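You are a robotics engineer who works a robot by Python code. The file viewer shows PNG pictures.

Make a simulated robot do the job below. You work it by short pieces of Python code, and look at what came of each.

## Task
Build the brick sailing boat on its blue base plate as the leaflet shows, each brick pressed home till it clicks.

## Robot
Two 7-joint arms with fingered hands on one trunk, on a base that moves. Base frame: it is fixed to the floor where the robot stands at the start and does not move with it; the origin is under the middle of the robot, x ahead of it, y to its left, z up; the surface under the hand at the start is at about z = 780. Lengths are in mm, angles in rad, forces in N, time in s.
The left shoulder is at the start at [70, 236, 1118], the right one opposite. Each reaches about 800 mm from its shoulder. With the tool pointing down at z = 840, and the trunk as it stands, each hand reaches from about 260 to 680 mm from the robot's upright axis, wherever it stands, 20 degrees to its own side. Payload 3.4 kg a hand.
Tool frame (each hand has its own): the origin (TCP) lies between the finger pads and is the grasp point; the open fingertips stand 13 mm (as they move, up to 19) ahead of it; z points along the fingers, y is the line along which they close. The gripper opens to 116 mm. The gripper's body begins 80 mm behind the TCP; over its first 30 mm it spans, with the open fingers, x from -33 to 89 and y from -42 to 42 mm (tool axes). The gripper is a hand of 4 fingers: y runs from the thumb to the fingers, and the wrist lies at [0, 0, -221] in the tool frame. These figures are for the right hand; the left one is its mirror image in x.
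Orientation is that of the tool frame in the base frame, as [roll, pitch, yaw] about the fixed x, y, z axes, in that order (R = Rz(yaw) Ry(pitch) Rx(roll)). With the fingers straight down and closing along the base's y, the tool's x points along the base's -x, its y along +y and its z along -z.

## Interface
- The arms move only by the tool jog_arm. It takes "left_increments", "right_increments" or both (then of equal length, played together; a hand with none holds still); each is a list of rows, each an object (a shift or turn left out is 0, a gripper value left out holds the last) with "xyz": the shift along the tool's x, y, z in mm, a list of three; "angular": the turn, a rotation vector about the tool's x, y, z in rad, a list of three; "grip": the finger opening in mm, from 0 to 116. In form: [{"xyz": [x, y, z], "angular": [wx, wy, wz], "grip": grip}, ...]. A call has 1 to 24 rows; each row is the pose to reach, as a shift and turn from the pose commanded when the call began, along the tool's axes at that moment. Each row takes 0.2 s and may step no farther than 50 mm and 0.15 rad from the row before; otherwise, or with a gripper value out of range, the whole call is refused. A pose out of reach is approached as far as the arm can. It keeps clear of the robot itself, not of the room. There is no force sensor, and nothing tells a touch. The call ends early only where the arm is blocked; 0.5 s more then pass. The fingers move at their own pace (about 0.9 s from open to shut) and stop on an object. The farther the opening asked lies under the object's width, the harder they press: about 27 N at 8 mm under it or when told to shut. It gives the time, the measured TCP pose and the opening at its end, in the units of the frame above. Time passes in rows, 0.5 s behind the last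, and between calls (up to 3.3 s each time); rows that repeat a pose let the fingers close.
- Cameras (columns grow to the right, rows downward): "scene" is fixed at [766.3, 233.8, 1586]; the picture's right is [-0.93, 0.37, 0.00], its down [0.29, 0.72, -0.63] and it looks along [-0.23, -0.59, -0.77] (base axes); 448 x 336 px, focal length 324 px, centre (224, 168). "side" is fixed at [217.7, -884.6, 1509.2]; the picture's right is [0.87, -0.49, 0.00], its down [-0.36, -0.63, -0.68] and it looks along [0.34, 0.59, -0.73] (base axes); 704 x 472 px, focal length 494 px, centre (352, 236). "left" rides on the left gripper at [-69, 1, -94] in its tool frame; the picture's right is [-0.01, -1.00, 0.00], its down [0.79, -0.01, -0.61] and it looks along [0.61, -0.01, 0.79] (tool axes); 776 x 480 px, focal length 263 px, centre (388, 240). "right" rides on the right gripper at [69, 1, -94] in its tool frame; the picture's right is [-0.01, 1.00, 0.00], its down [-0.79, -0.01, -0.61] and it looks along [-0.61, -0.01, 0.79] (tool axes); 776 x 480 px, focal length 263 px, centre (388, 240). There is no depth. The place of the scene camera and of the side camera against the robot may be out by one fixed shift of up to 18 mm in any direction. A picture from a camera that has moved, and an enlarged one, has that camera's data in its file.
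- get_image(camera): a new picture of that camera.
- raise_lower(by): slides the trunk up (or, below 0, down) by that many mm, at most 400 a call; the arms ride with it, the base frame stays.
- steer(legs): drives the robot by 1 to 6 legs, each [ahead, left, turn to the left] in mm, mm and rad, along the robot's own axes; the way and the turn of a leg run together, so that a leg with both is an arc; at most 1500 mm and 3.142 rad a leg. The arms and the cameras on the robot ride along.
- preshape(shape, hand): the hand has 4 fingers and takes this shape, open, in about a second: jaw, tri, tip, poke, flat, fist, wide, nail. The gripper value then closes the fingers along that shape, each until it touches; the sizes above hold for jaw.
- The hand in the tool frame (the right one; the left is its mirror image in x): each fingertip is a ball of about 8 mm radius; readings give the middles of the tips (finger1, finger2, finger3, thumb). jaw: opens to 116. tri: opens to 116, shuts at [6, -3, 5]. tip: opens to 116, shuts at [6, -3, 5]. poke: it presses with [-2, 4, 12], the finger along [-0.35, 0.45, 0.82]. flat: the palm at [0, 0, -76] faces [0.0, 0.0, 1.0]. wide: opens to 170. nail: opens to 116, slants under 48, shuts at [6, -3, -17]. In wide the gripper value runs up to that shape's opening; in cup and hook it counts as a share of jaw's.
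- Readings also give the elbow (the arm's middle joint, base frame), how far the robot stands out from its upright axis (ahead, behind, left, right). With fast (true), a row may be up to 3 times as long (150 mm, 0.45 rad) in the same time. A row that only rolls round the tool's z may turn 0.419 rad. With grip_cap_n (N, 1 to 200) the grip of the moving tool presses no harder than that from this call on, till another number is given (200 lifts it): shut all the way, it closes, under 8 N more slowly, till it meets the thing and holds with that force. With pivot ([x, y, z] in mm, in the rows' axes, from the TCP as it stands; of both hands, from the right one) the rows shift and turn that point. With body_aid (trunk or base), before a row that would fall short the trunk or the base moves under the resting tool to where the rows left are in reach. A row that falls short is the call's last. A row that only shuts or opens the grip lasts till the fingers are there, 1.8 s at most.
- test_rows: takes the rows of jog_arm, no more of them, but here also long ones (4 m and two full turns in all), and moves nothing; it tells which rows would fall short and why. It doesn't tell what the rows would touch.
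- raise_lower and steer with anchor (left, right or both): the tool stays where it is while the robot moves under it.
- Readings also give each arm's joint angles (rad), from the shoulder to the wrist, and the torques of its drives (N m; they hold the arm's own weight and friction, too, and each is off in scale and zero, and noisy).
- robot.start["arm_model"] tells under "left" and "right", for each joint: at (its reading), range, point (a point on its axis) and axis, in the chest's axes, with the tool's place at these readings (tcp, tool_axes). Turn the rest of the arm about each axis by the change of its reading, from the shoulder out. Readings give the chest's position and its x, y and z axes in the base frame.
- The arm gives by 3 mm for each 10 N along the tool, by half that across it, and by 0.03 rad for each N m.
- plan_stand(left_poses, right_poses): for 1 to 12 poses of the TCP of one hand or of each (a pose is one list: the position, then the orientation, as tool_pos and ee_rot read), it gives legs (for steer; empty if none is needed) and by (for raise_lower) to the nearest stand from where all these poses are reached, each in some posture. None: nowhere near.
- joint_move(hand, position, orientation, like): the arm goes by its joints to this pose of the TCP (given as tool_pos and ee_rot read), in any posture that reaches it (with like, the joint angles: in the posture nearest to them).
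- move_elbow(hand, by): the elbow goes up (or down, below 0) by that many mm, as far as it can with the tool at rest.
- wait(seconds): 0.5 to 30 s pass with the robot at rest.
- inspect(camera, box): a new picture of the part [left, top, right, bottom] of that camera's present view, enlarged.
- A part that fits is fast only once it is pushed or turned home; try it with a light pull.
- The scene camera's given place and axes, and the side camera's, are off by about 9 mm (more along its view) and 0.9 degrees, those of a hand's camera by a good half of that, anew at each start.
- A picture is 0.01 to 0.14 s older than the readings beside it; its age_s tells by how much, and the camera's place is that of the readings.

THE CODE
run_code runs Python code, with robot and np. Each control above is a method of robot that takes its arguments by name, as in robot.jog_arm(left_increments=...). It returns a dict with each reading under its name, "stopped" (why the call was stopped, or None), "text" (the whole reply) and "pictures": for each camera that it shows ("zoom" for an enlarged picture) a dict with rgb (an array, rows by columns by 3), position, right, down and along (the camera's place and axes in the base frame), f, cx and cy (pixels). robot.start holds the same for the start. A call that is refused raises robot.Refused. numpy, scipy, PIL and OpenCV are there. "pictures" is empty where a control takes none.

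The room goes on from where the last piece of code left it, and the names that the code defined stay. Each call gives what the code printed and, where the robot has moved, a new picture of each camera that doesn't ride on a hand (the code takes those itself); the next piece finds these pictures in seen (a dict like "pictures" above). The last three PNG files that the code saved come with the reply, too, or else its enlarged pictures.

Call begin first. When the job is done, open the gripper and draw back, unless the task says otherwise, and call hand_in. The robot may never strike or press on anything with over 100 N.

Request:
begin()

```text
The code runs in /workdir/runs/start0.
time: 0.0
left_tool_pos: [464.0, -2.4, 1102.7]
left_ee_rot: [3.141, 0.001, 3.14]
left_opening: 116.1
left_shape: jaw
left_fingertips: [[-18.9, 65.3, 4.5], [19.3, 65.9, 4.2], [18.9, -66.4, 4.3], [-19.7, -66.4, 5.6]]
left_joint angles: [1.847, 0.14, -1.265, 1.253, -1.405, 1.974, -0.38]
left_joint torques: [13.32, 0.99, 6.64, -0.09, -0.18, 0.01, -0.11]
left_elbow: [331.3, 244.7, 1201.4]
right_tool_pos: [306.1, -363.3, 1008.0]
right_ee_rot: [3.141, -0.001, -3.141]
right_opening: 115.8
right_shape: jaw
right_fingertips: [[18.8, 66.1, 5.0], [-19.7, 65.6, 4.8], [-19.0, -66.3, 5.2], [18.8, -66.0, 5.1]]
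right_joint angles: [0.604, 2.068, -0.354, 2.304, 2.072, -1.515, -1.086]
right_joint torques: [2.83, 6.76, 5.32, -3.67, -0.06, 0.03, 0.03]
right_elbow: [22.6, -481.1, 1234.8]
trunk travel left (down, up): [-625.0, 315.0]
robot x, y, heading: [-2.1, -1.6, -0.001]
stands out: [559.0, 263.0, 317.0, 559.0]
chest position: [2.4, -1.6, 1118.6]
chest axes: [[1.0, 0.0, -0.0021], [0.0, 1.0, 0.0014], [0.0021, -0.0014, 1.0]]
at 0 s; pictures: scene, side
```

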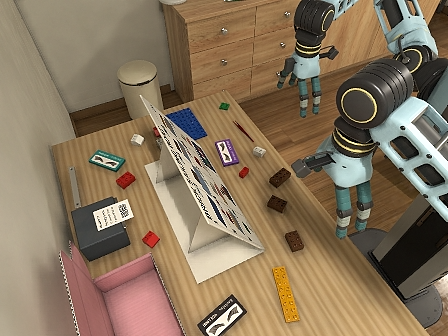

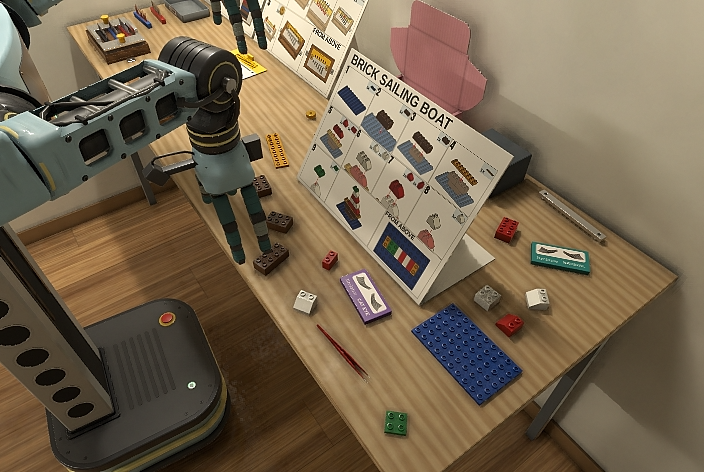

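```python
import numpy as np, cv2
from PIL import Image
def save(p,name,scale=1):
    im=Image.fromarray(np.asarray(p['rgb']).astype(np.uint8))
    if scale!=1: im=im.resize((int(im.width*scale),int(im.height*scale)),Image.LANCZOS)
    im.save(name)
print(robot.start.keys())
print(robot.start['arm_model'])
r=robot.inspect(camera='side',box=[290,40,520,310]); print(r['text']); p=r['pictures']['zoom']; print(p['rgb'].shape); save(p,'a.png')
r=robot.get_image(camera='left'); save(r['pictures']['left'],'l.png')
r=robot.get_image(camera='right'); save(r['pictures']['right'],'r.png')
```

```text
dict_keys(['stopped', 'text', 'time', 'left_tool_pos', 'left_ee_rot', 'left_opening', 'left_shape', 'left_fingertips', 'left_joint angles', 'left_joint torques', 'left_elbow', 'right_tool_pos', 'right_ee_rot', 'right_opening', 'right_shape', 'right_fingertips', 'right_joint angles', 'right_joint torques', 'right_elbow', 'trunk travel left (down, up)', 'robot x, y, heading', 'stands out', 'chest position', 'chest axes', 'pictures', 'arm_model'])
{'left': {'at': [1.84603, 0.14015, -1.26606, 1.2535, -1.40412, 1.97327, -0.38118], 'range': [[-1.15192, 2.96706], [-0.40143, 2.56563], [-2.56563, 2.56563], [0.03491, 2.51327], [-2.86234, 2.86234], [-2.00713, 2.00713], [-3.00197, 3.00197]], 'point': [[67.7, 170.7, 0.0], [67.7, 237.6, -0.1], [145.8, 249.1, 22.1], [329.4, 248.9, 83.4], [388.1, 178.3, 126.2], [458.4, 2.2, 207.6], [458.6, 2.1, 152.6]], 'axis': [[0.0, -1.0, 0.0014], [-0.2739, 0.0013, 0.9618], [-0.9523, -0.1401, -0.271], [0.3016, -0.2983, -0.9056], [-0.3408, 0.8533, -0.3946], [0.9281, 0.3722, 0.0033], [-0.0043, 0.0017, 1.0]], 'slides': [False, False, False, False, False, False, False], 'tcp': [459.3, 1.8, -13.8], 'tool_axes': [[-1.0, -0.0002, -0.0043], [-0.0002, 1.0, -0.0017], [0.0043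, -0.0017, -1.0]]}, 'right': {'at': [0.60319, 2.06839, -0.35395, 2.30453, 2.07171, -1.51564, -1.08577], 'range': [[-1.15192, 2.96706], [-0.40143, 2.56563], [-2.56563, 2.56563], [0.03491, 2.51327], [-2.86234, 2.86234], [-2.00713, 2.00713], [-3.00197, 3.00197]], 'point': [[67.7, -167.6, 0.5], [67.6, -234.5, 0.6], [45.4, -306.6, 32.9], [20.5, -479.5, 116.4], [118.6, -456.1, 125.0], [300.9, -360.0, 114.1], [301.1, -360.1, 59.1]], 'axis': [[0.0, -1.0, 0.0014], [-0.8223, -0.0008, -0.569], [-0.2716, -0.8782, 0.3937], [-0.184, 0.4489, 0.8744], [0.8834, 0.4656, -0.0531], [0.4664, -0.8846, 0.003], [0.0032, -0.0017, -1.0]], 'slides': [False, False, False, False, False, False, False], 'tcp': [301.6, -360.4, -107.3], 'tool_axes': [[-1.0, -0.0001, -0.0032], [-0.0001, 1.0, -0.0017], [0.0032, -0.0017, -1.0]]}}
1.75 times; it has an f, cx and cy of its own
(472, 704, 3)
at 0 s; pictures: a.png, l.png, r.png
```

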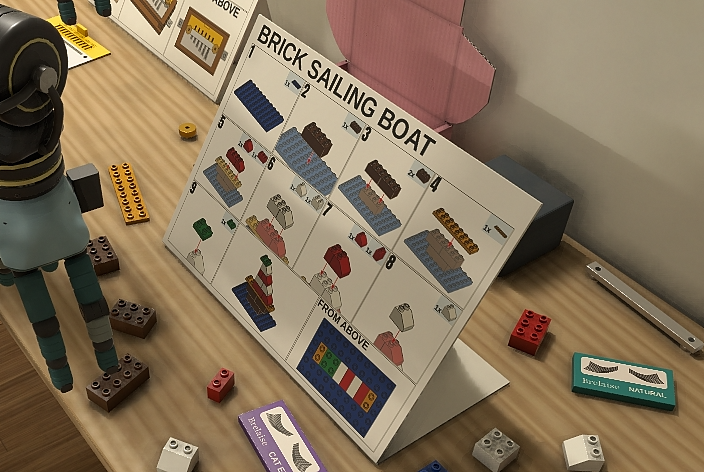

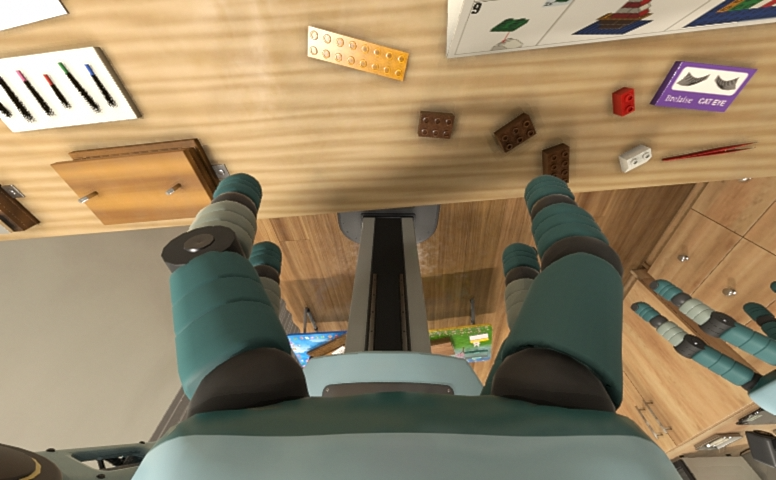

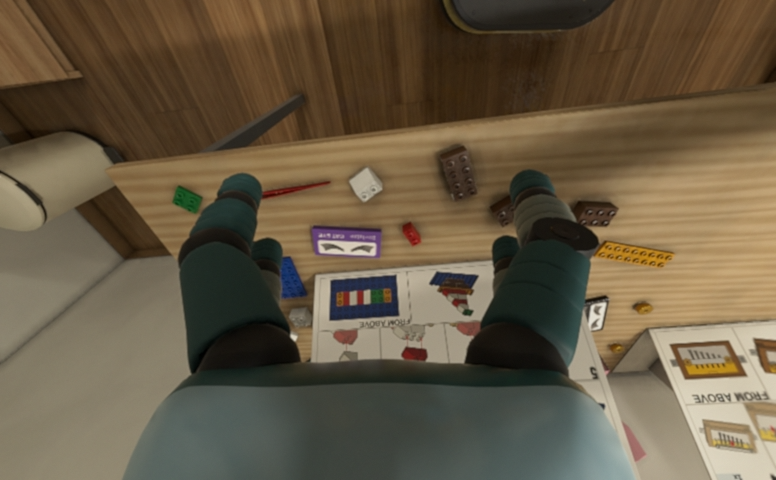

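```python
for i,b in enumerate([[325,60,445,140],[385,110,505,200],[300,110,420,190]]):
    r=robot.inspect(camera='side',box=b); print(r['text']); p=r['pictures']['zoom']; save(p,f'a{i}.png',1.5)
print({k:v for k,v in p.items() if k!='rgb'})
```

```text
5.87 times; it has an f, cx and cy of its own
5.24 times; it has an f, cx and cy of its own
5.87 times; it has an f, cx and cy of its own
{'position': array([ 217.7, -884.6, 1509.2]), 'right': array([ 0.8689, -0.495 ,  0.    ]), 'down': array([-0.3614, -0.6344, -0.6834]), 'along': array([ 0.3383,  0.5938, -0.7301]), 'f': 2899.6, 'cx': 305.1, 'cy': 740.5, 'age_s': 0.036}
at 0 s; pictures: a0.png, a1.png, a2.png
```

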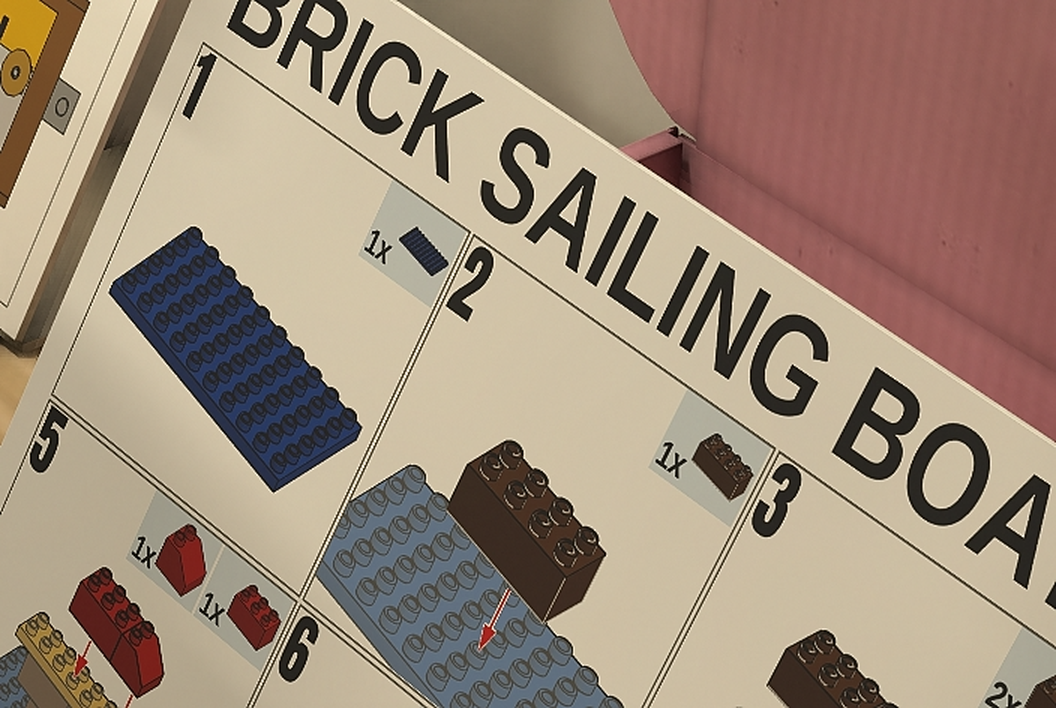

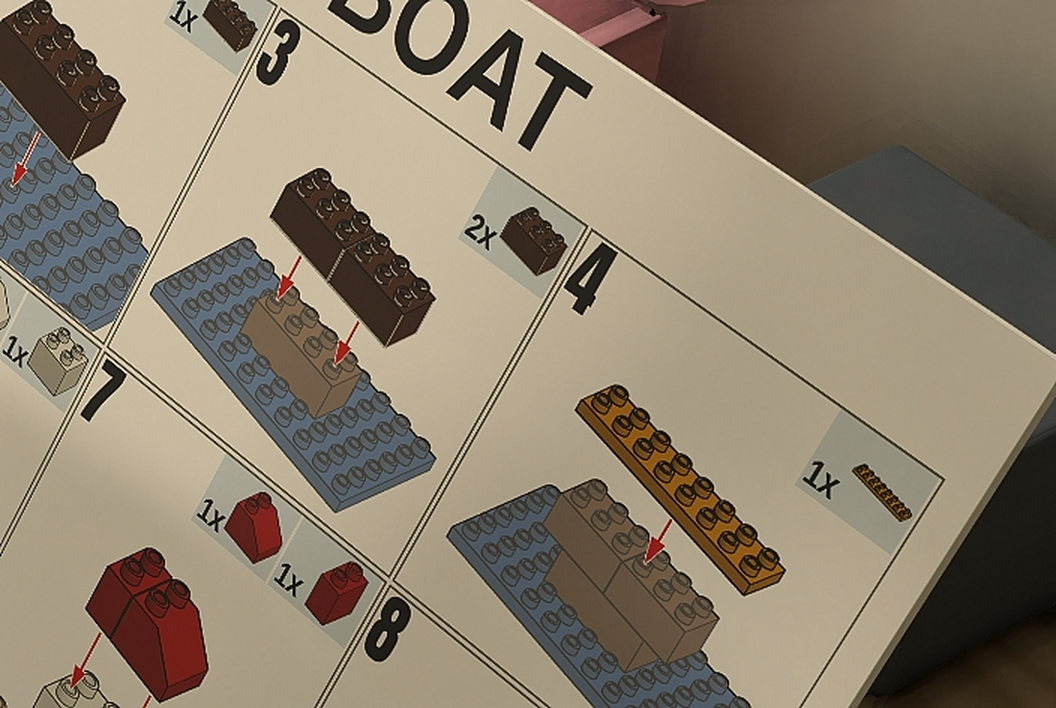

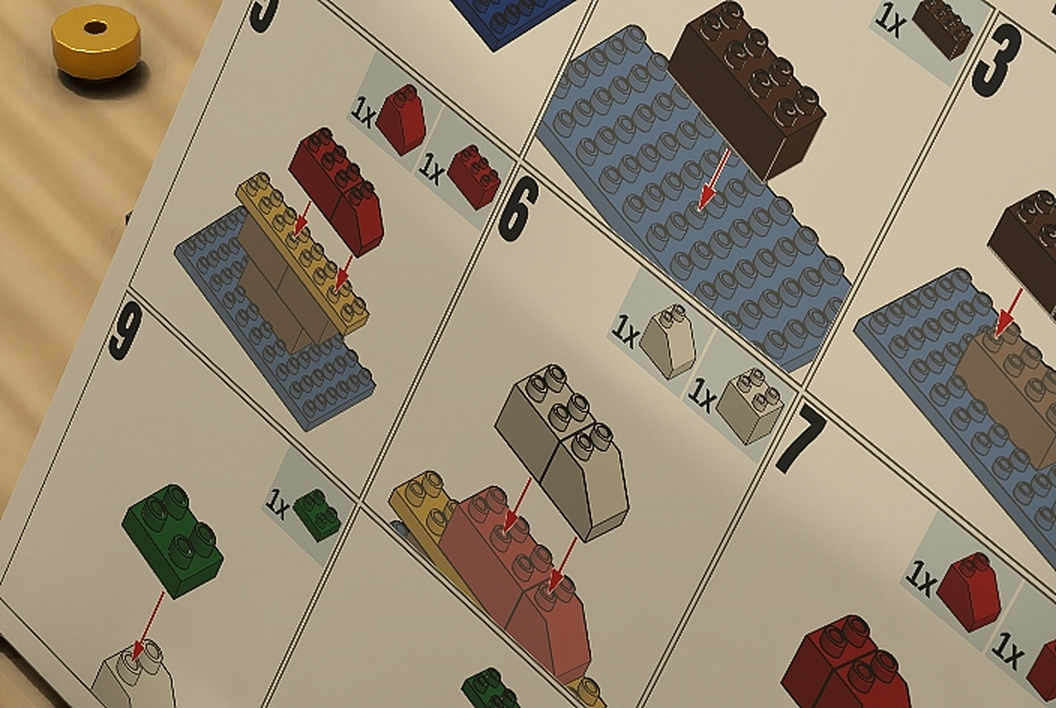

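```python
for i,b in enumerate([[300,160,420,240],[360,165,480,245],[350,205,470,295]]):
    r=robot.inspect(camera='side',box=b); print(r['text']); p=r['pictures']['zoom']; save(p,f'a{i}.png',1.5)
```

```text
5.87 times; it has an f, cx and cy of its own
5.87 times; it has an f, cx and cy of its own
5.24 times; it has an f, cx and cy of its own
at 0 s; pictures: a0.png, a1.png, a2.png
```

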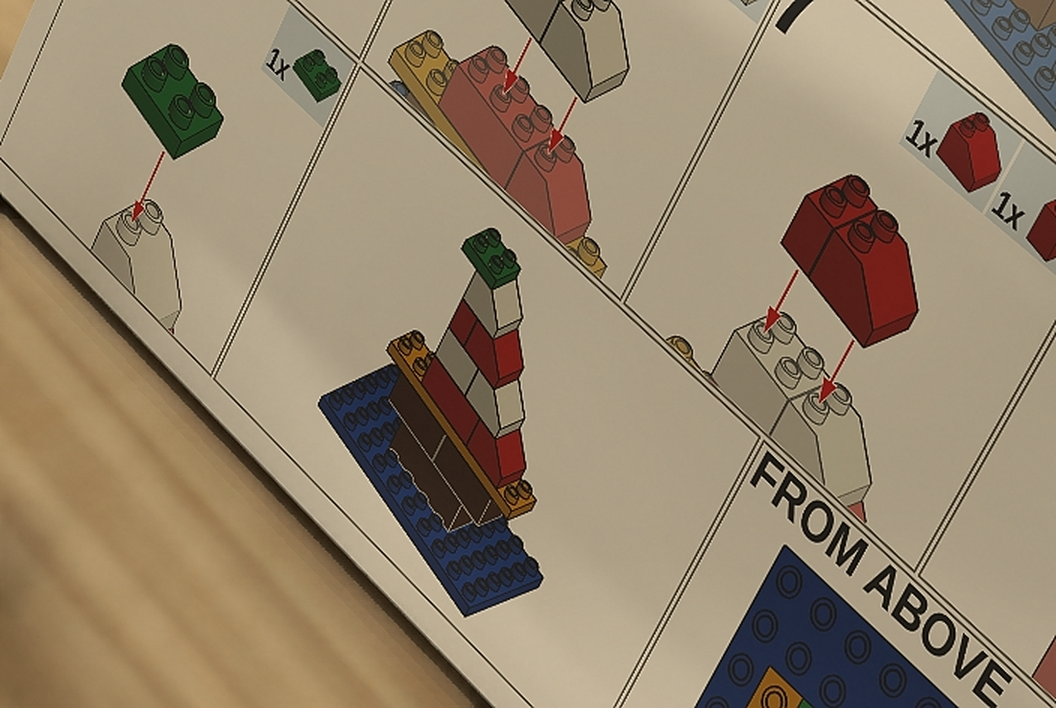

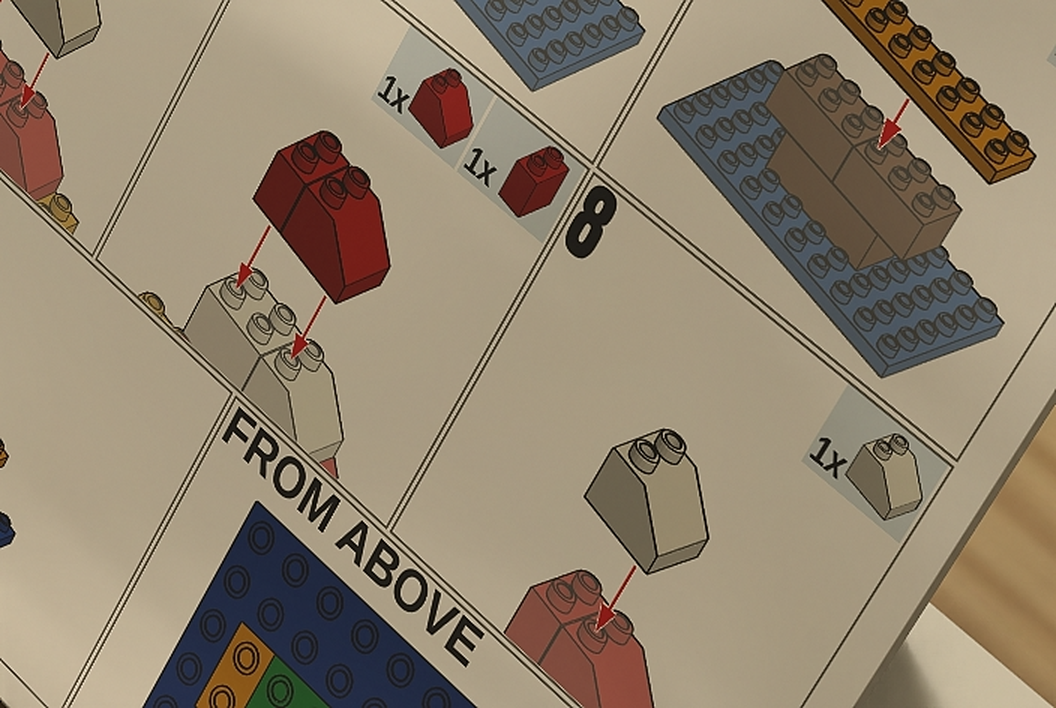

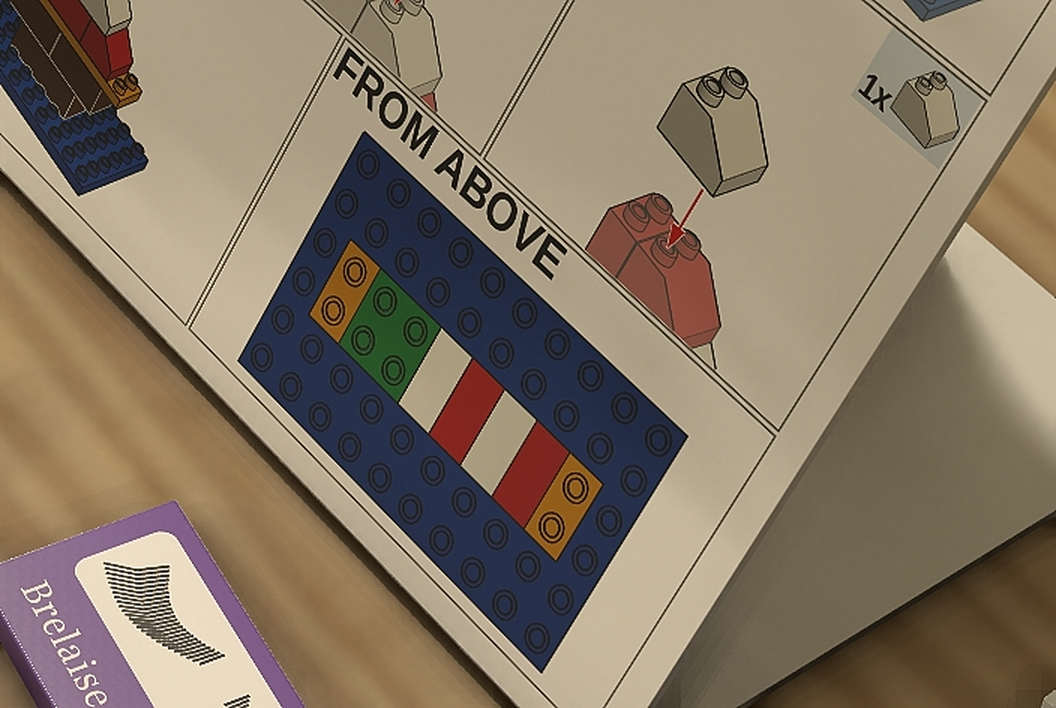

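```python
from scipy.spatial.transform import Rotation as Rot
np.set_printoptions(precision=2,suppress=True,linewidth=160)
def ray(p,u,v):
    d=np.array(p['along'])+np.array(p['right'])*(u-p['cx'])/p['f']+np.array(p['down'])*(v-p['cy'])/p['f']
    return np.array(p['position'],float),d/np.linalg.norm(d)
def onz(p,u,v,z):
    o,d=ray(p,u,v); return o+d*(z-o[2])/d[2]
def proj(p,X):
    X=np.atleast_2d(X)-np.array(p['position']); z=X@np.array(p['along'])
    return np.stack([p['cx']+p['f']*(X@np.array(p['right']))/z,p['cy']+p['f']*(X@np.array(p['down']))/z],-1)
S=robot.start['pictures']['side']; C=robot.start['pictures']['scene']
for n,(u,v,z) in dict(br24=(270,256,795),br23a=(279,219,795),br23b=(260,183,795),orange=(277,150,785),red12=(329,258,795),wsl=(306,300,795),green=(396,421,785),
  pl1=(453,303,785),pl2=(523,371,785),pl3=(481,405,785),pl4=(412,331,785),w22=(487,294,795),rsl=(510,323,795),wsl2=(538,297,795),r23=(506,227,795),
  lf1=(419,304,780),lf2=(297,180,780),lf3=(494,259,780),tab1=(678,277,780),tab2=(378,468,780),tab3=(185,200,780)).items():
    print(n,onz(S,u,v,z))
print()
for n,(u,v,z) in dict(br24=(280,177,795),br23a=(277,203,795),br23b=(294,240,795),orange=(286,294,785),red12=(244,172,795),wsl=(260,152,795),green=(224,106,785),wsl2=(137,139,795),r23=(126,179,795),rsl2=(151,238,795),lf1=(264,250,780),lf4=(198,283,780),lf3=(144,165,780),top1=(141,95,1000)).items():
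    print(n,onz(C,u,v,z))
r=robot.inspect(camera='side',box=[400,200,620,420]); save(r['pictures']['zoom'],'a0.png',1.5)
r=robot.inspect(camera='scene',box=[60,80,300,290]); save(r['pictures']['zoom'],'a1.png',2.3)
r=robot.inspect(camera='side',box=[230,120,420,330]); save(r['pictures']['zoom'],'a2.png',1.5)
```

```text
br24 [ 386.92 -271.73  795.  ]
br23a [ 442.5  -188.47  795.  ]
br23b [451.84 -64.79 795.  ]
orange [536.84  38.76 785.  ]
red12 [ 482.32 -331.85  795.  ]
wsl [ 401.49 -397.99  795.  ]
green [ 423.66 -655.19  785.  ]
pl1 [ 628.64 -526.64  785.  ]
pl2 [ 644.43 -687.67  785.  ]
pl3 [ 549.46 -698.46  785.  ]
pl4 [ 532.38 -538.42  785.  ]
w22 [ 687.67 -545.99  795.  ]
rsl [ 681.66 -612.56  795.  ]
wsl2 [ 761.97 -595.87  795.  ]
r23 [ 830.32 -435.64  795.  ]
lf1 [ 577.26 -495.78  780.  ]
lf2 [533.39 -79.35 780.  ]
lf3 [ 764.29 -480.63  780.  ]
tab1 [1034.57 -685.6   780.  ]
tab2 [ 366.46 -697.24  780.  ]
tab3 [293.87 -19.37 780.  ]

br24 [ 379.03 -271.18  795.  ]
br23a [ 432.09 -189.75  795.  ]
br23b [444.66 -68.46 795.  ]
orange [529.8   46.25 785.  ]
red12 [ 474.2  -330.36  795.  ]
wsl [ 391.08 -387.87  795.  ]
green [ 410.75 -658.33  785.  ]
wsl2 [ 754.22 -596.8   795.  ]
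r23 [ 821.95 -439.33  795.  ]
rsl2 [ 797.91 -215.54  795.  ]
lf1 [527.27 -78.19 780.  ]
lf4 [719.   -59.83 780.  ]
lf3 [ 757.86 -487.56  780.  ]
top1 [ 709.36 -551.89 1000.  ]
at 0 s; pictures: a0.png, a1.png, a2.png
```

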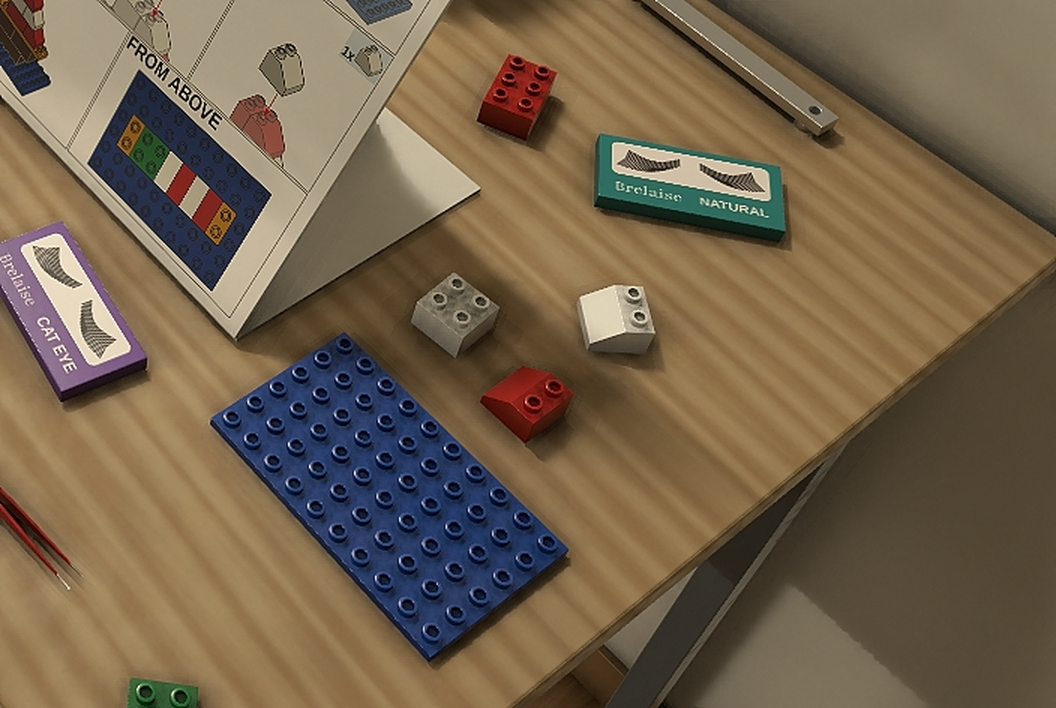

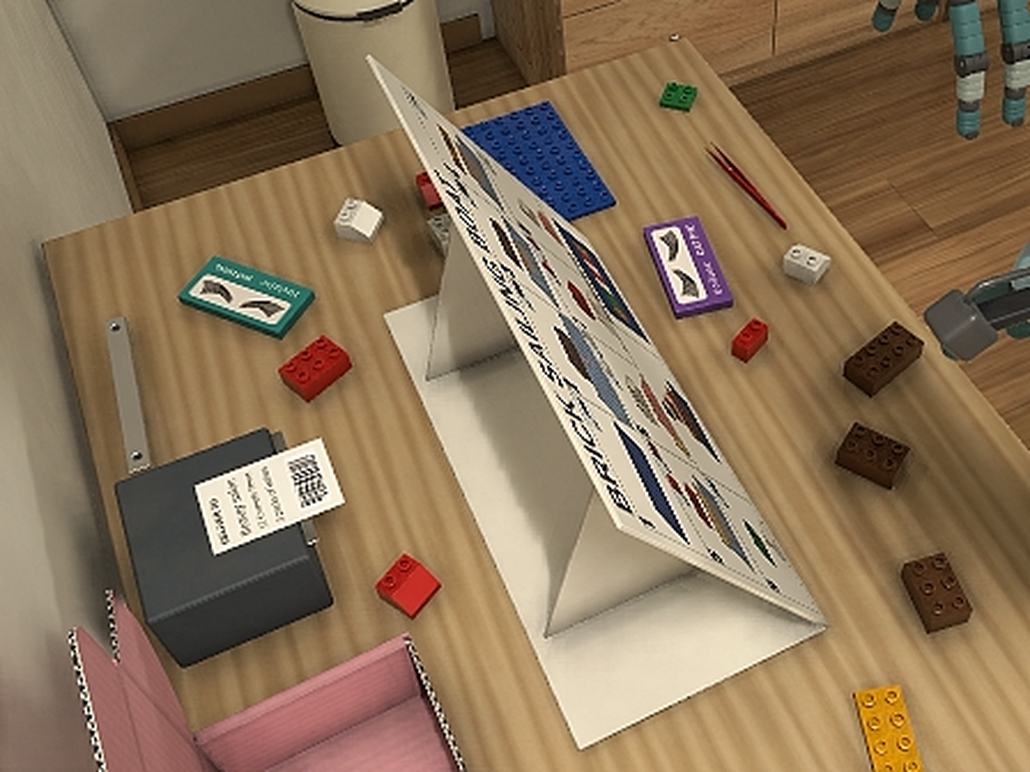

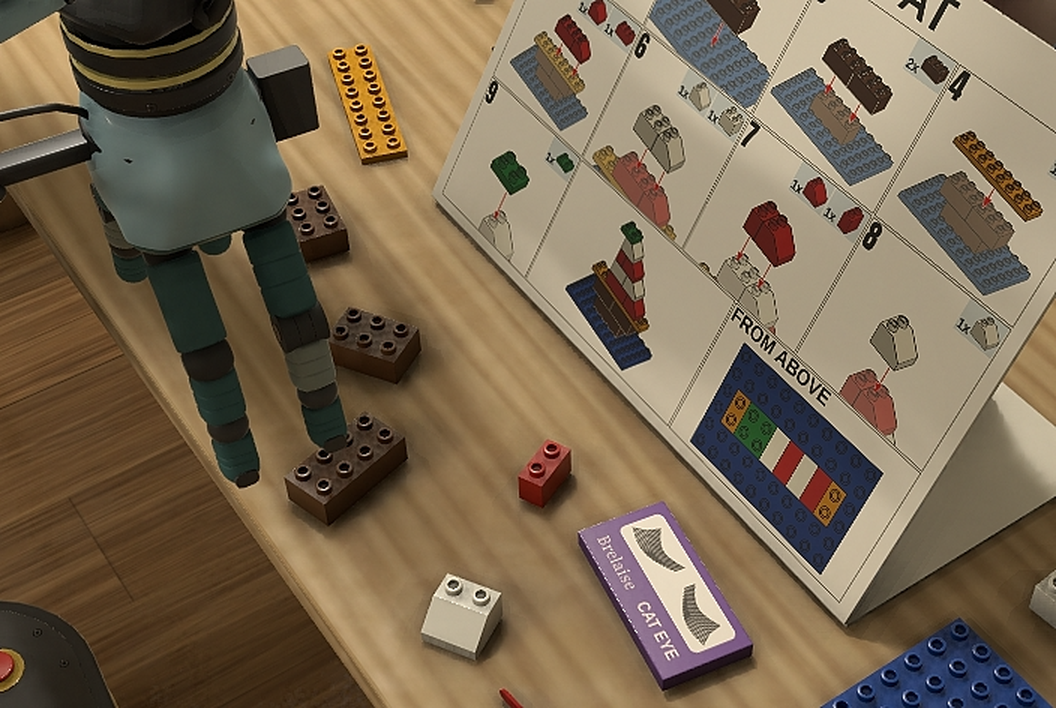

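```python
def tri(obs):
    A=np.zeros((3,3));b=np.zeros(3)
    for p,u,v in obs:
        o,d=ray(p,u,v);M=np.eye(3)-np.outer(d,d);A+=M;b+=M@o
    X=np.linalg.solve(A,b)
    return X,[float(np.linalg.norm(np.cross(X-ray(p,u,v)[0],ray(p,u,v)[1]))) for p,u,v in obs]
print('top right',tri([(S,515,156),(C,141,94.5)]))
print('top left',tri([(S,353,48),(C,203.5,222)]))
print('bot left',tri([(S,297,180),(C,264,250)]))
print('base back right',tri([(S,494,259),(C,144,165)]))
print('green',tri([(S,396,421),(C,224,106)]))
print('table corner',tri([(S,678,277),(C,51,145.5)]))
def RM(e): return Rot.from_euler('xyz',e).as_matrix()
st={'last':robot.start}
def pose(h,r=None):
    r=r or st['last']; return np.array(r[h+'_tool_pos'],float),RM(r[h+'_ee_rot'])
def Rdown(yaw): return RM([np.pi,0,yaw])
cmd={h:pose(h) for h in('left','right')}
print(robot.start['text'])
r=robot.get_image(camera='right'); print(r.keys()); p=r['pictures']['right']; print({k:v for k,v in p.items() if k!='rgb'})
P,R=pose('right'); print(R.T@(p['position']-P), R.T@p['right'],R.T@p['down'],R.T@p['along'])
print([m for m in dir(robot) if not m.startswith('_')])
```

```text
top right (array([ 717.12, -490.28, 1051.09]), [4.5133853939322695, 4.513385393932176])
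top left (array([ 686.93,  -67.06, 1048.21]), [1.0438960255641343, 1.0438960255642589])
bot left (array([530.36, -78.95, 781.11]), [2.98784129824253, 2.9878412982426052])
base back right (array([ 758.85, -483.46,  785.56]), [1.1473030919203406, 1.1473030919201592])
green (array([ 417.46, -654.9 ,  790.66]), [5.010392320757479, 5.01039232075753])
table corner (array([1031.63, -686.51,  783.07]), [0.3567672059436767, 0.35676720594376626])
time: 0.0
left_tool_pos: [464.0, -2.4, 1102.7]
left_ee_rot: [3.141, 0.001, 3.14]
left_opening: 116.1
left_shape: jaw
left_fingertips: [[-18.9, 65.3, 4.5], [19.3, 65.9, 4.2], [18.9, -66.4, 4.3], [-19.7, -66.4, 5.6]]
left_joint angles: [1.847, 0.14, -1.265, 1.253, -1.405, 1.974, -0.38]
left_joint torques: [13.32, 0.99, 6.64, -0.09, -0.18, 0.01, -0.11]
left_elbow: [331.3, 244.7, 1201.4]
right_tool_pos: [306.1, -363.3, 1008.0]
right_ee_rot: [3.141, -0.001, -3.141]
right_opening: 115.8
right_shape: jaw
right_fingertips: [[18.8, 66.1, 5.0], [-19.7, 65.6, 4.8], [-19.0, -66.3, 5.2], [18.8, -66.0, 5.1]]
right_joint angles: [0.604, 2.068, -0.354, 2.304, 2.072, -1.515, -1.086]
right_joint torques: [2.83, 6.76, 5.32, -3.67, -0.06, 0.03, 0.03]
right_elbow: [22.6, -481.1, 1234.8]
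trunk travel left (down, up): [-625.0, 315.0]
robot x, y, heading: [-2.1, -1.6, -0.001]
stands out: [559.0, 263.0, 317.0, 559.0]
chest position: [2.4, -1.6, 1118.6]
chest axes: [[1.0, 0.0, -0.0021], [0.0, 1.0, 0.0014], [0.0021, -0.0014, 1.0]]
dict_keys(['stopped', 'text', 'taken', 'pictures'])
{'position': array([ 237.8, -362.8, 1102.9]), 'right': array([0.01, 1.  , 0.  ]), 'down': array([ 0.8 , -0.01,  0.61]), 'along': array([ 0.61, -0.01, -0.8 ]), 'f': 263.2, 'cx': 388.0, 'cy': 240.0, 'age_s': 0.028}
[ 68.39   0.6  -94.83] [-0.01  1.   -0.  ] [-0.79 -0.01 -0.61] [-0.61 -0.01  0.79]
['Refused', 'start']
at 0 s; pictures: none, as the robot has not moved
```

```python
for uv in [(196,97),(262,96),(330,72),(385,58),(140,112)]: print(uv,onz(C,*uv,0))
for uv in [(225,400),(180,300),(60,440),(228,380)]: print('base',uv,onz(S,*uv,200))
print('leg',onz(S,533,436,0))
AM=robot.start['arm_model']
def fk(h,q,chest=None):
    m=AM[h]; Rr=np.eye(3); t=np.zeros(3); pts=[]; axs=[]
    for i in range(7):
        p=np.array(m['point'][i]); a=np.array(m['axis'][i]); a=a/np.linalg.norm(a)
        pts.append(Rr@p+t); axs.append(Rr@a)
        Ri=Rot.from_rotvec(a*(q[i]-m['at'][i])).as_matrix()
        t=Rr@(p-Ri@p)+t; Rr=Rr@Ri
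    P=Rr@np.array(m['tcp'])+t; R=Rr@np.array(m['tool_axes']).T
    pts=np.array(pts); axs=np.array(axs)
    if chest is not None:
        cp,cR=chest; P=cR@P+cp; R=cR@R; pts=pts@cR.T+cp; axs=axs@cR.T
    return P,R,pts,axs
def chest(r=None):
    r=r or st['last']; return np.array(r['chest position']),np.array(r['chest axes']).T
for h in('left','right'):
    P,R,pts,axs=fk(h,robot.start[h+'_joint angles'],chest()); print(P,R,pts,sep='\n')

def upd(r):
    st['last']=r
    if r.get('stopped'): print('STOPPED:',r['stopped'])
    return r
def rows_to(h,wps,step=40,astep=0.12):
    # wps: list of (P,R,grip) absolute; returns list of absolute poses
    P0,R0=cmd[h]; out=[]
    for P,R,g in wps:
        rv=Rot.from_matrix(R0.T@R).as_rotvec()
        n=max(1,int(np.ceil(max(np.linalg.norm(P-P0)/step,np.linalg.norm(rv)/astep)-1e-9)))
        for i in range(1,n+1):
            out.append((P0+(P-P0)*i/n,R0@Rot.from_rotvec(rv*i/n).as_matrix(),g))
        P0,R0=P,R
    return out
def rel(h,seq):
    P0,R0=cmd[h]; rows=[]
    for P,R,g in seq:
        d={'xyz':[float(x) for x in R0.T@(P-P0)],'angular':[float(x) for x in Rot.from_matrix(R0.T@R).as_rotvec()]}
        if g is not None: d['grip']=float(g)
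        rows.append(d)
    return rows
def play(h,seq,**kw):
    for i in range(0,len(seq),24):
        s=seq[i:i+24]
        r=upd(robot.jog_arm(**{h+'_increments':rel(h,s)},**kw))
        if r.get('stopped'):
            print(r['text'][:600]); cmd[h]=pose(h); return r
        cmd[h]=(s[-1][0].copy(),s[-1][1].copy())
    return r
def go(h,P=None,R=None,g=None,step=40,astep=0.12,hold=0,**kw):
    P=cmd[h][0] if P is None else np.array(P,float); R=cmd[h][1] if R is None else R
    seq=rows_to(h,[(P,R,g)],step,astep); seq+= [seq[-1]]*hold
    return play(h,seq,**kw)
def test(h,wps):
    r=robot.test_rows(**{h+'_increments':rel(h,[(np.array(P,float),R,None) for P,R in wps])}); print(r['text']); return r
def show(h,r=None):
    r=r or st['last']; P,R=pose(h,r)
    print(h,'P',P,'e',np.round(r[h+'_ee_rot'],3).tolist(),'open',r[h+'_opening'],'dP(meas-cmd)',P-cmd[h][0],'dR mrad',1000*Rot.from_matrix(R@cmd[h][1].T).as_rotvec(),'\n   q',r[h+'_joint angles'],'elb',r[h+'_elbow'])
test('left',[([330,250,1100],Rdown(np.pi))])
print(robot.plan_stand(right_poses=[[588,-612,800,np.pi,0,-np.pi/2+0.1],[588,-612,950,np.pi,0,-np.pi/2+0.1]])['text'])
```

```text
(196, 97) [  223.51 -1711.45     0.  ]
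(262, 96) [ -254.7  -1534.01     0.  ]
(330, 72) [ -921.81 -1609.42     0.  ]
(385, 58) [-1487.64 -1609.52     0.  ]
(140, 112) [  662.64 -1698.86     0.  ]
base (225, 400) [ 211.06 -186.11  200.  ]
base (180, 300) [200.36 209.2  200.  ]
base (60, 440) [-201.57  -76.95  200.  ]
base (228, 380) [ 238.9  -133.39  200.  ]
leg [ 982.7  -650.93    0.  ]
[ 461.79    0.3  1104.52]
[[-1. -0.  0.]
 [-0.  1. -0.]
 [-0. -0. -1.]]
[[  70.1   169.1  1118.7 ]
 [  70.1   236.   1118.69]
 [ 148.23  247.46 1140.82]
 [ 331.89  247.15 1201.94]
 [ 390.64  176.54 1244.65]
 [ 461.03    0.42 1325.92]
 [ 461.2     0.39 1270.92]]
[ 304.09 -361.75 1010.38]
[[-1. -0.  0.]
 [-0.  1.  0.]
 [-0.  0. -1.]]
[[  70.1  -169.2  1118.72]
 [  70.   -236.1  1118.73]
 [  47.86 -308.26 1150.93]
 [  23.11 -481.31 1234.17]
 [ 121.22 -457.95 1242.7 ]
 [ 303.53 -361.88 1231.78]
 [ 303.7  -361.85 1176.78]]
every row is in reach
left fingertips at the last pose, as now bent (base frame): [[347.0, 318.0, 1095.0], [309.0, 318.0, 1095.0], [309.0, 186.0, 1095.0], [347.0, 186.0, 1095.0]]
legs: [[150.0, -150.0, 0.0]]
by: 0.0
at 0 s; pictures: scene, side
```

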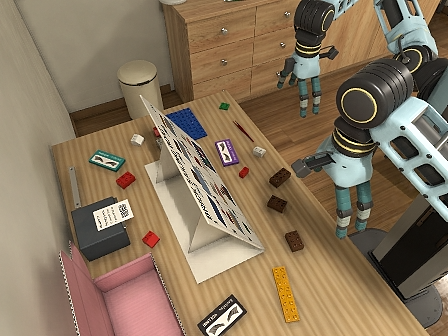

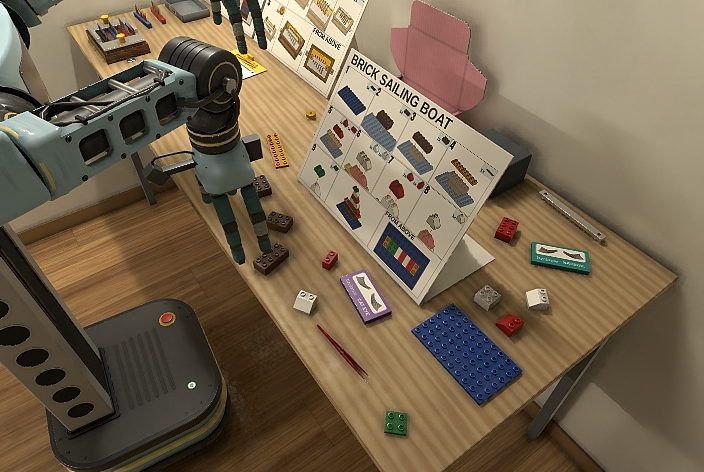

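```python
print('front leg foot',onz(p,300,100,0))
go('left',[300,290,1100],Rdown(np.pi)); show('left')
go('right',[306,-363,1060],Rdown(np.pi)); show('right')
def base(r=None):
    r=r or st['last']; return np.array(r['robot x, y, heading'],float)
def drive(x,y,th=0.0,**kw):
    b=base(); c,s=np.cos(b[2]),np.sin(b[2]); dx,dy=x-b[0],y-b[1]
    r=upd(robot.steer(legs=[[float(c*dx+s*dy),float(-s*dx+c*dy),float(th-b[2])]],**kw))
    for h in('left','right'): cmd[h]=pose(h)
    print('base',base()); return r
r=drive(100,-330); print(r['text'])
```

```text
front leg foot [ 415.12 -692.85    0.  ]
left P [ 297.9  291.5 1097.4] e [3.141, 0.001, 3.14] open 116.1 dP(meas-cmd) [-2.1  1.5 -2.6] dR mrad [ 0.59 -1.   -1.59] 
   q [2.414, 1.374, -1.688, 2.22, -0.972, 2.016, -0.597] elb [125.4, 498.8, 1175.1]
right P [ 304.4 -362.2 1061.1] e [3.141, -0.001, -3.141] open 115.8 dP(meas-cmd) [-1.6  0.8  1.1] dR mrad [0.59 1.   0.59] 
   q [0.574, 2.075, -0.176, 2.204, 2.178, -1.658, -1.101] elb [22.3, -479.0, 1239.2]
base [ 105.4 -328.2    0. ]
time: 7.9
left_tool_pos: [399.3, -37.3, 1097.1]
left_ee_rot: [3.141, 0.001, -3.141]
left_opening: 116.1
left_shape: jaw
left_fingertips: [[-18.9, 65.3, 4.5], [19.3, 65.9, 4.2], [18.9, -66.4, 4.3], [-19.7, -66.4, 5.6]]
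left_joint angles: [2.41, 1.379, -1.689, 2.227, -0.977, 2.012, -0.597]
left_joint torques: [4.62, -5.42, 5.23, -2.35, -0.24, -0.09, -0.12]
left_elbow: [227.0, 170.1, 1177.0]
right_tool_pos: [406.8, -690.8, 1062.3]
right_ee_rot: [-3.141, -0.001, -3.14]
right_opening: 115.8
right_shape: jaw
right_fingertips: [[18.8, 66.1, 5.0], [-19.7, 65.6, 4.8], [-19.0, -66.3, 5.2], [18.8, -66.0, 5.1]]
right_joint angles: [0.572, 2.075, -0.175, 2.204, 2.178, -1.658, -1.101]
right_joint torques: [2.57, 6.48, 5.47, -4.35, -0.17, 0.07, 0.07]
right_elbow: [128.6, -806.1, 1239.7]
trunk travel left (down, up): [-625.0, 315.0]
robot x, y, heading: [105.4, -328.2, 0.003]
stands out: [393.0, 263.0, 565.0, 554.0]
chest position: [104.4, -329.3, 1118.2]
chest axes: [[1.0, 0.0014, -0.001], [-0.0014, 1.0, -0.0002], [0.001, 0.0002, 1.0]]
at 8 s; pictures: scene, side
```

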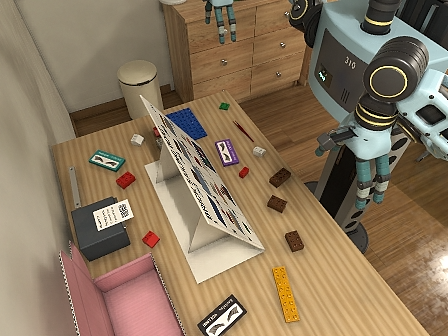

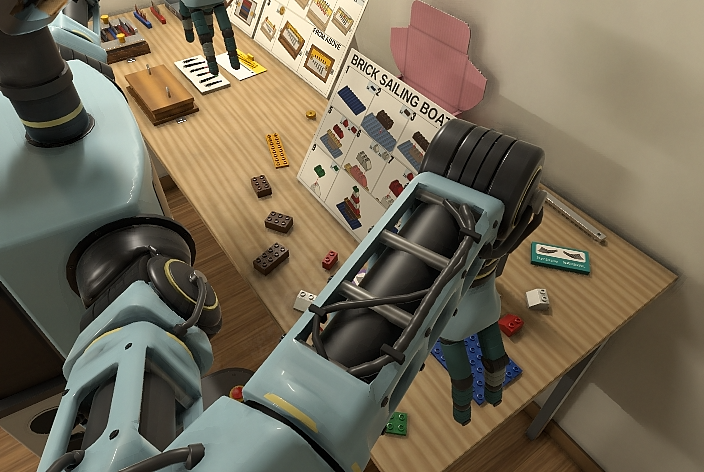

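```python
YAW=-np.pi/2+0.1
test('right',[([560,-640,1000],Rdown(YAW)),([585,-612,900],Rdown(YAW)),([585,-612,800],Rdown(YAW))])
go('right',[560,-640,1000],Rdown(YAW)); show('right')
go('right',[580,-625,900],Rdown(YAW)); show('right')
def snap(h,box=None,name=None,scale=1):
    if box is None: p=robot.get_image(camera=h)['pictures'][h]
    else: p=robot.inspect(camera=h,box=[int(round(b)) for b in box])['pictures']['zoom']
    p=dict(p); p['rgb']=np.asarray(p['rgb']).astype(np.uint8)
    if h in('left','right'): p['P'],p['R']=pose(h); p['h']=h
    if name: save(p,name,scale)
    return p
p=snap('right',name='r.png',scale=1.5)
```

```text
every row is in reach
right fingertips at the last pose, as now bent (base frame): [[522.0, -637.0, 795.0], [518.0, -600.0, 795.0], [650.0, -586.0, 795.0], [653.0, -624.0, 795.0]]
right P [ 561.3 -639.1  997.6] e [3.138, -0.005, -1.468] open 115.8 dP(meas-cmd) [ 1.3  0.9 -2.4] dR mrad [-5.34  3.07  2.79] 
   q [-0.553, 2.227, 0.588, 1.787, 2.094, -1.398, -2.709] elb [291.4, -771.4, 1257.3]
right P [ 580.9 -623.6  899.8] e [3.139, -0.004, -1.47] open 115.8 dP(meas-cmd) [ 0.9  1.4 -0.2] dR mrad [-4.24  2.18  0.79] 
   q [-0.799, 2.316, 0.559, 1.765, 2.025, -1.138, -2.665] elb [332.2, -756.7, 1237.4]
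at 13 s; pictures: scene, side, r.png
```

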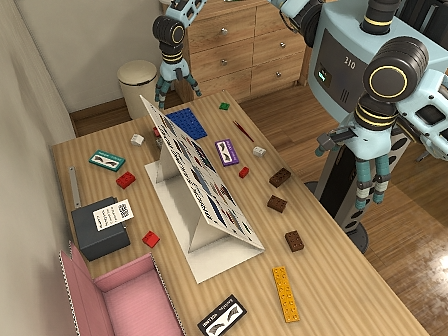

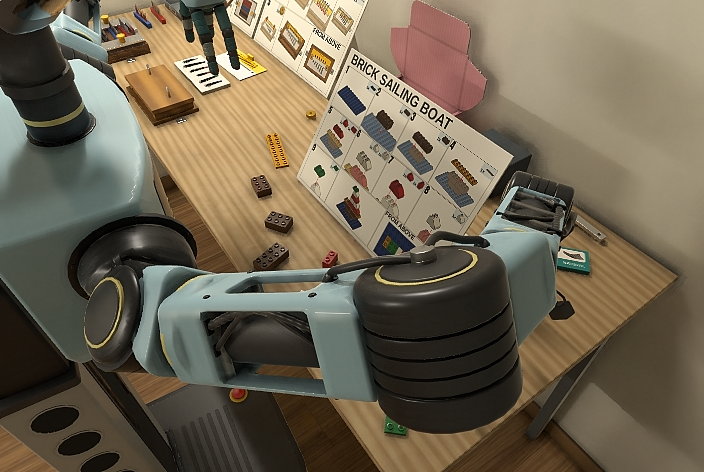

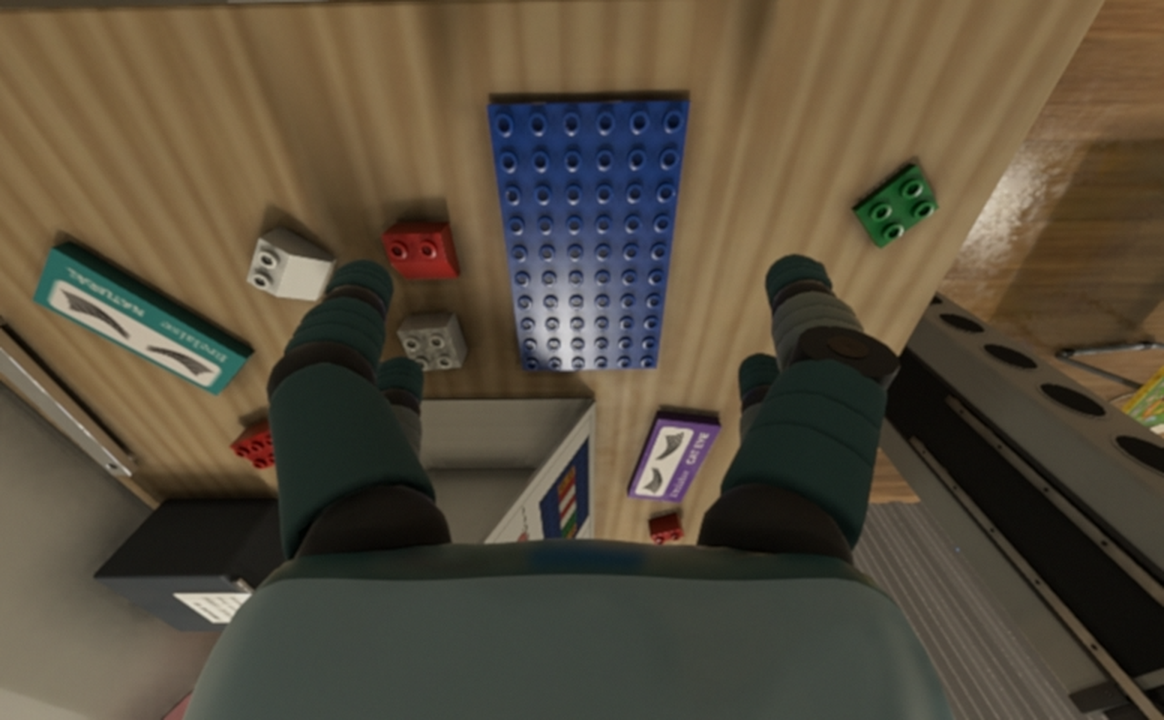

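```python
p1=snap('right',[310,55,470,255],'a0.png',1.5)
p2=snap('right',[325,60,455,140],'a1.png',1.5)
print({k:v for k,v in p2.items() if k!='rgb'},p2['rgb'].shape)
p3=snap('right',[150,130,330,260],'a2.png',1.5)
```

```text
{'position': array([ 588.6, -694.2,  993.7]), 'right': array([-1.  , -0.09,  0.  ]), 'down': array([-0.07,  0.79,  0.6 ]), 'along': array([-0.06,  0.6 , -0.8 ]), 'f': 1571.4, 'cx': 376.1, 'cy': 1075.7, 'age_s': 0.028, 'P': array([ 580.9, -623.6,  899.8]), 'R': array([[ 0.1 , -0.99, -0.  ],
       [-0.99, -0.1 , -0.  ],
       [ 0.  ,  0.  , -1.  ]]), 'h': 'right'} (480, 776, 3)
at 13 s; pictures: a0.png, a1.png, a2.png
```

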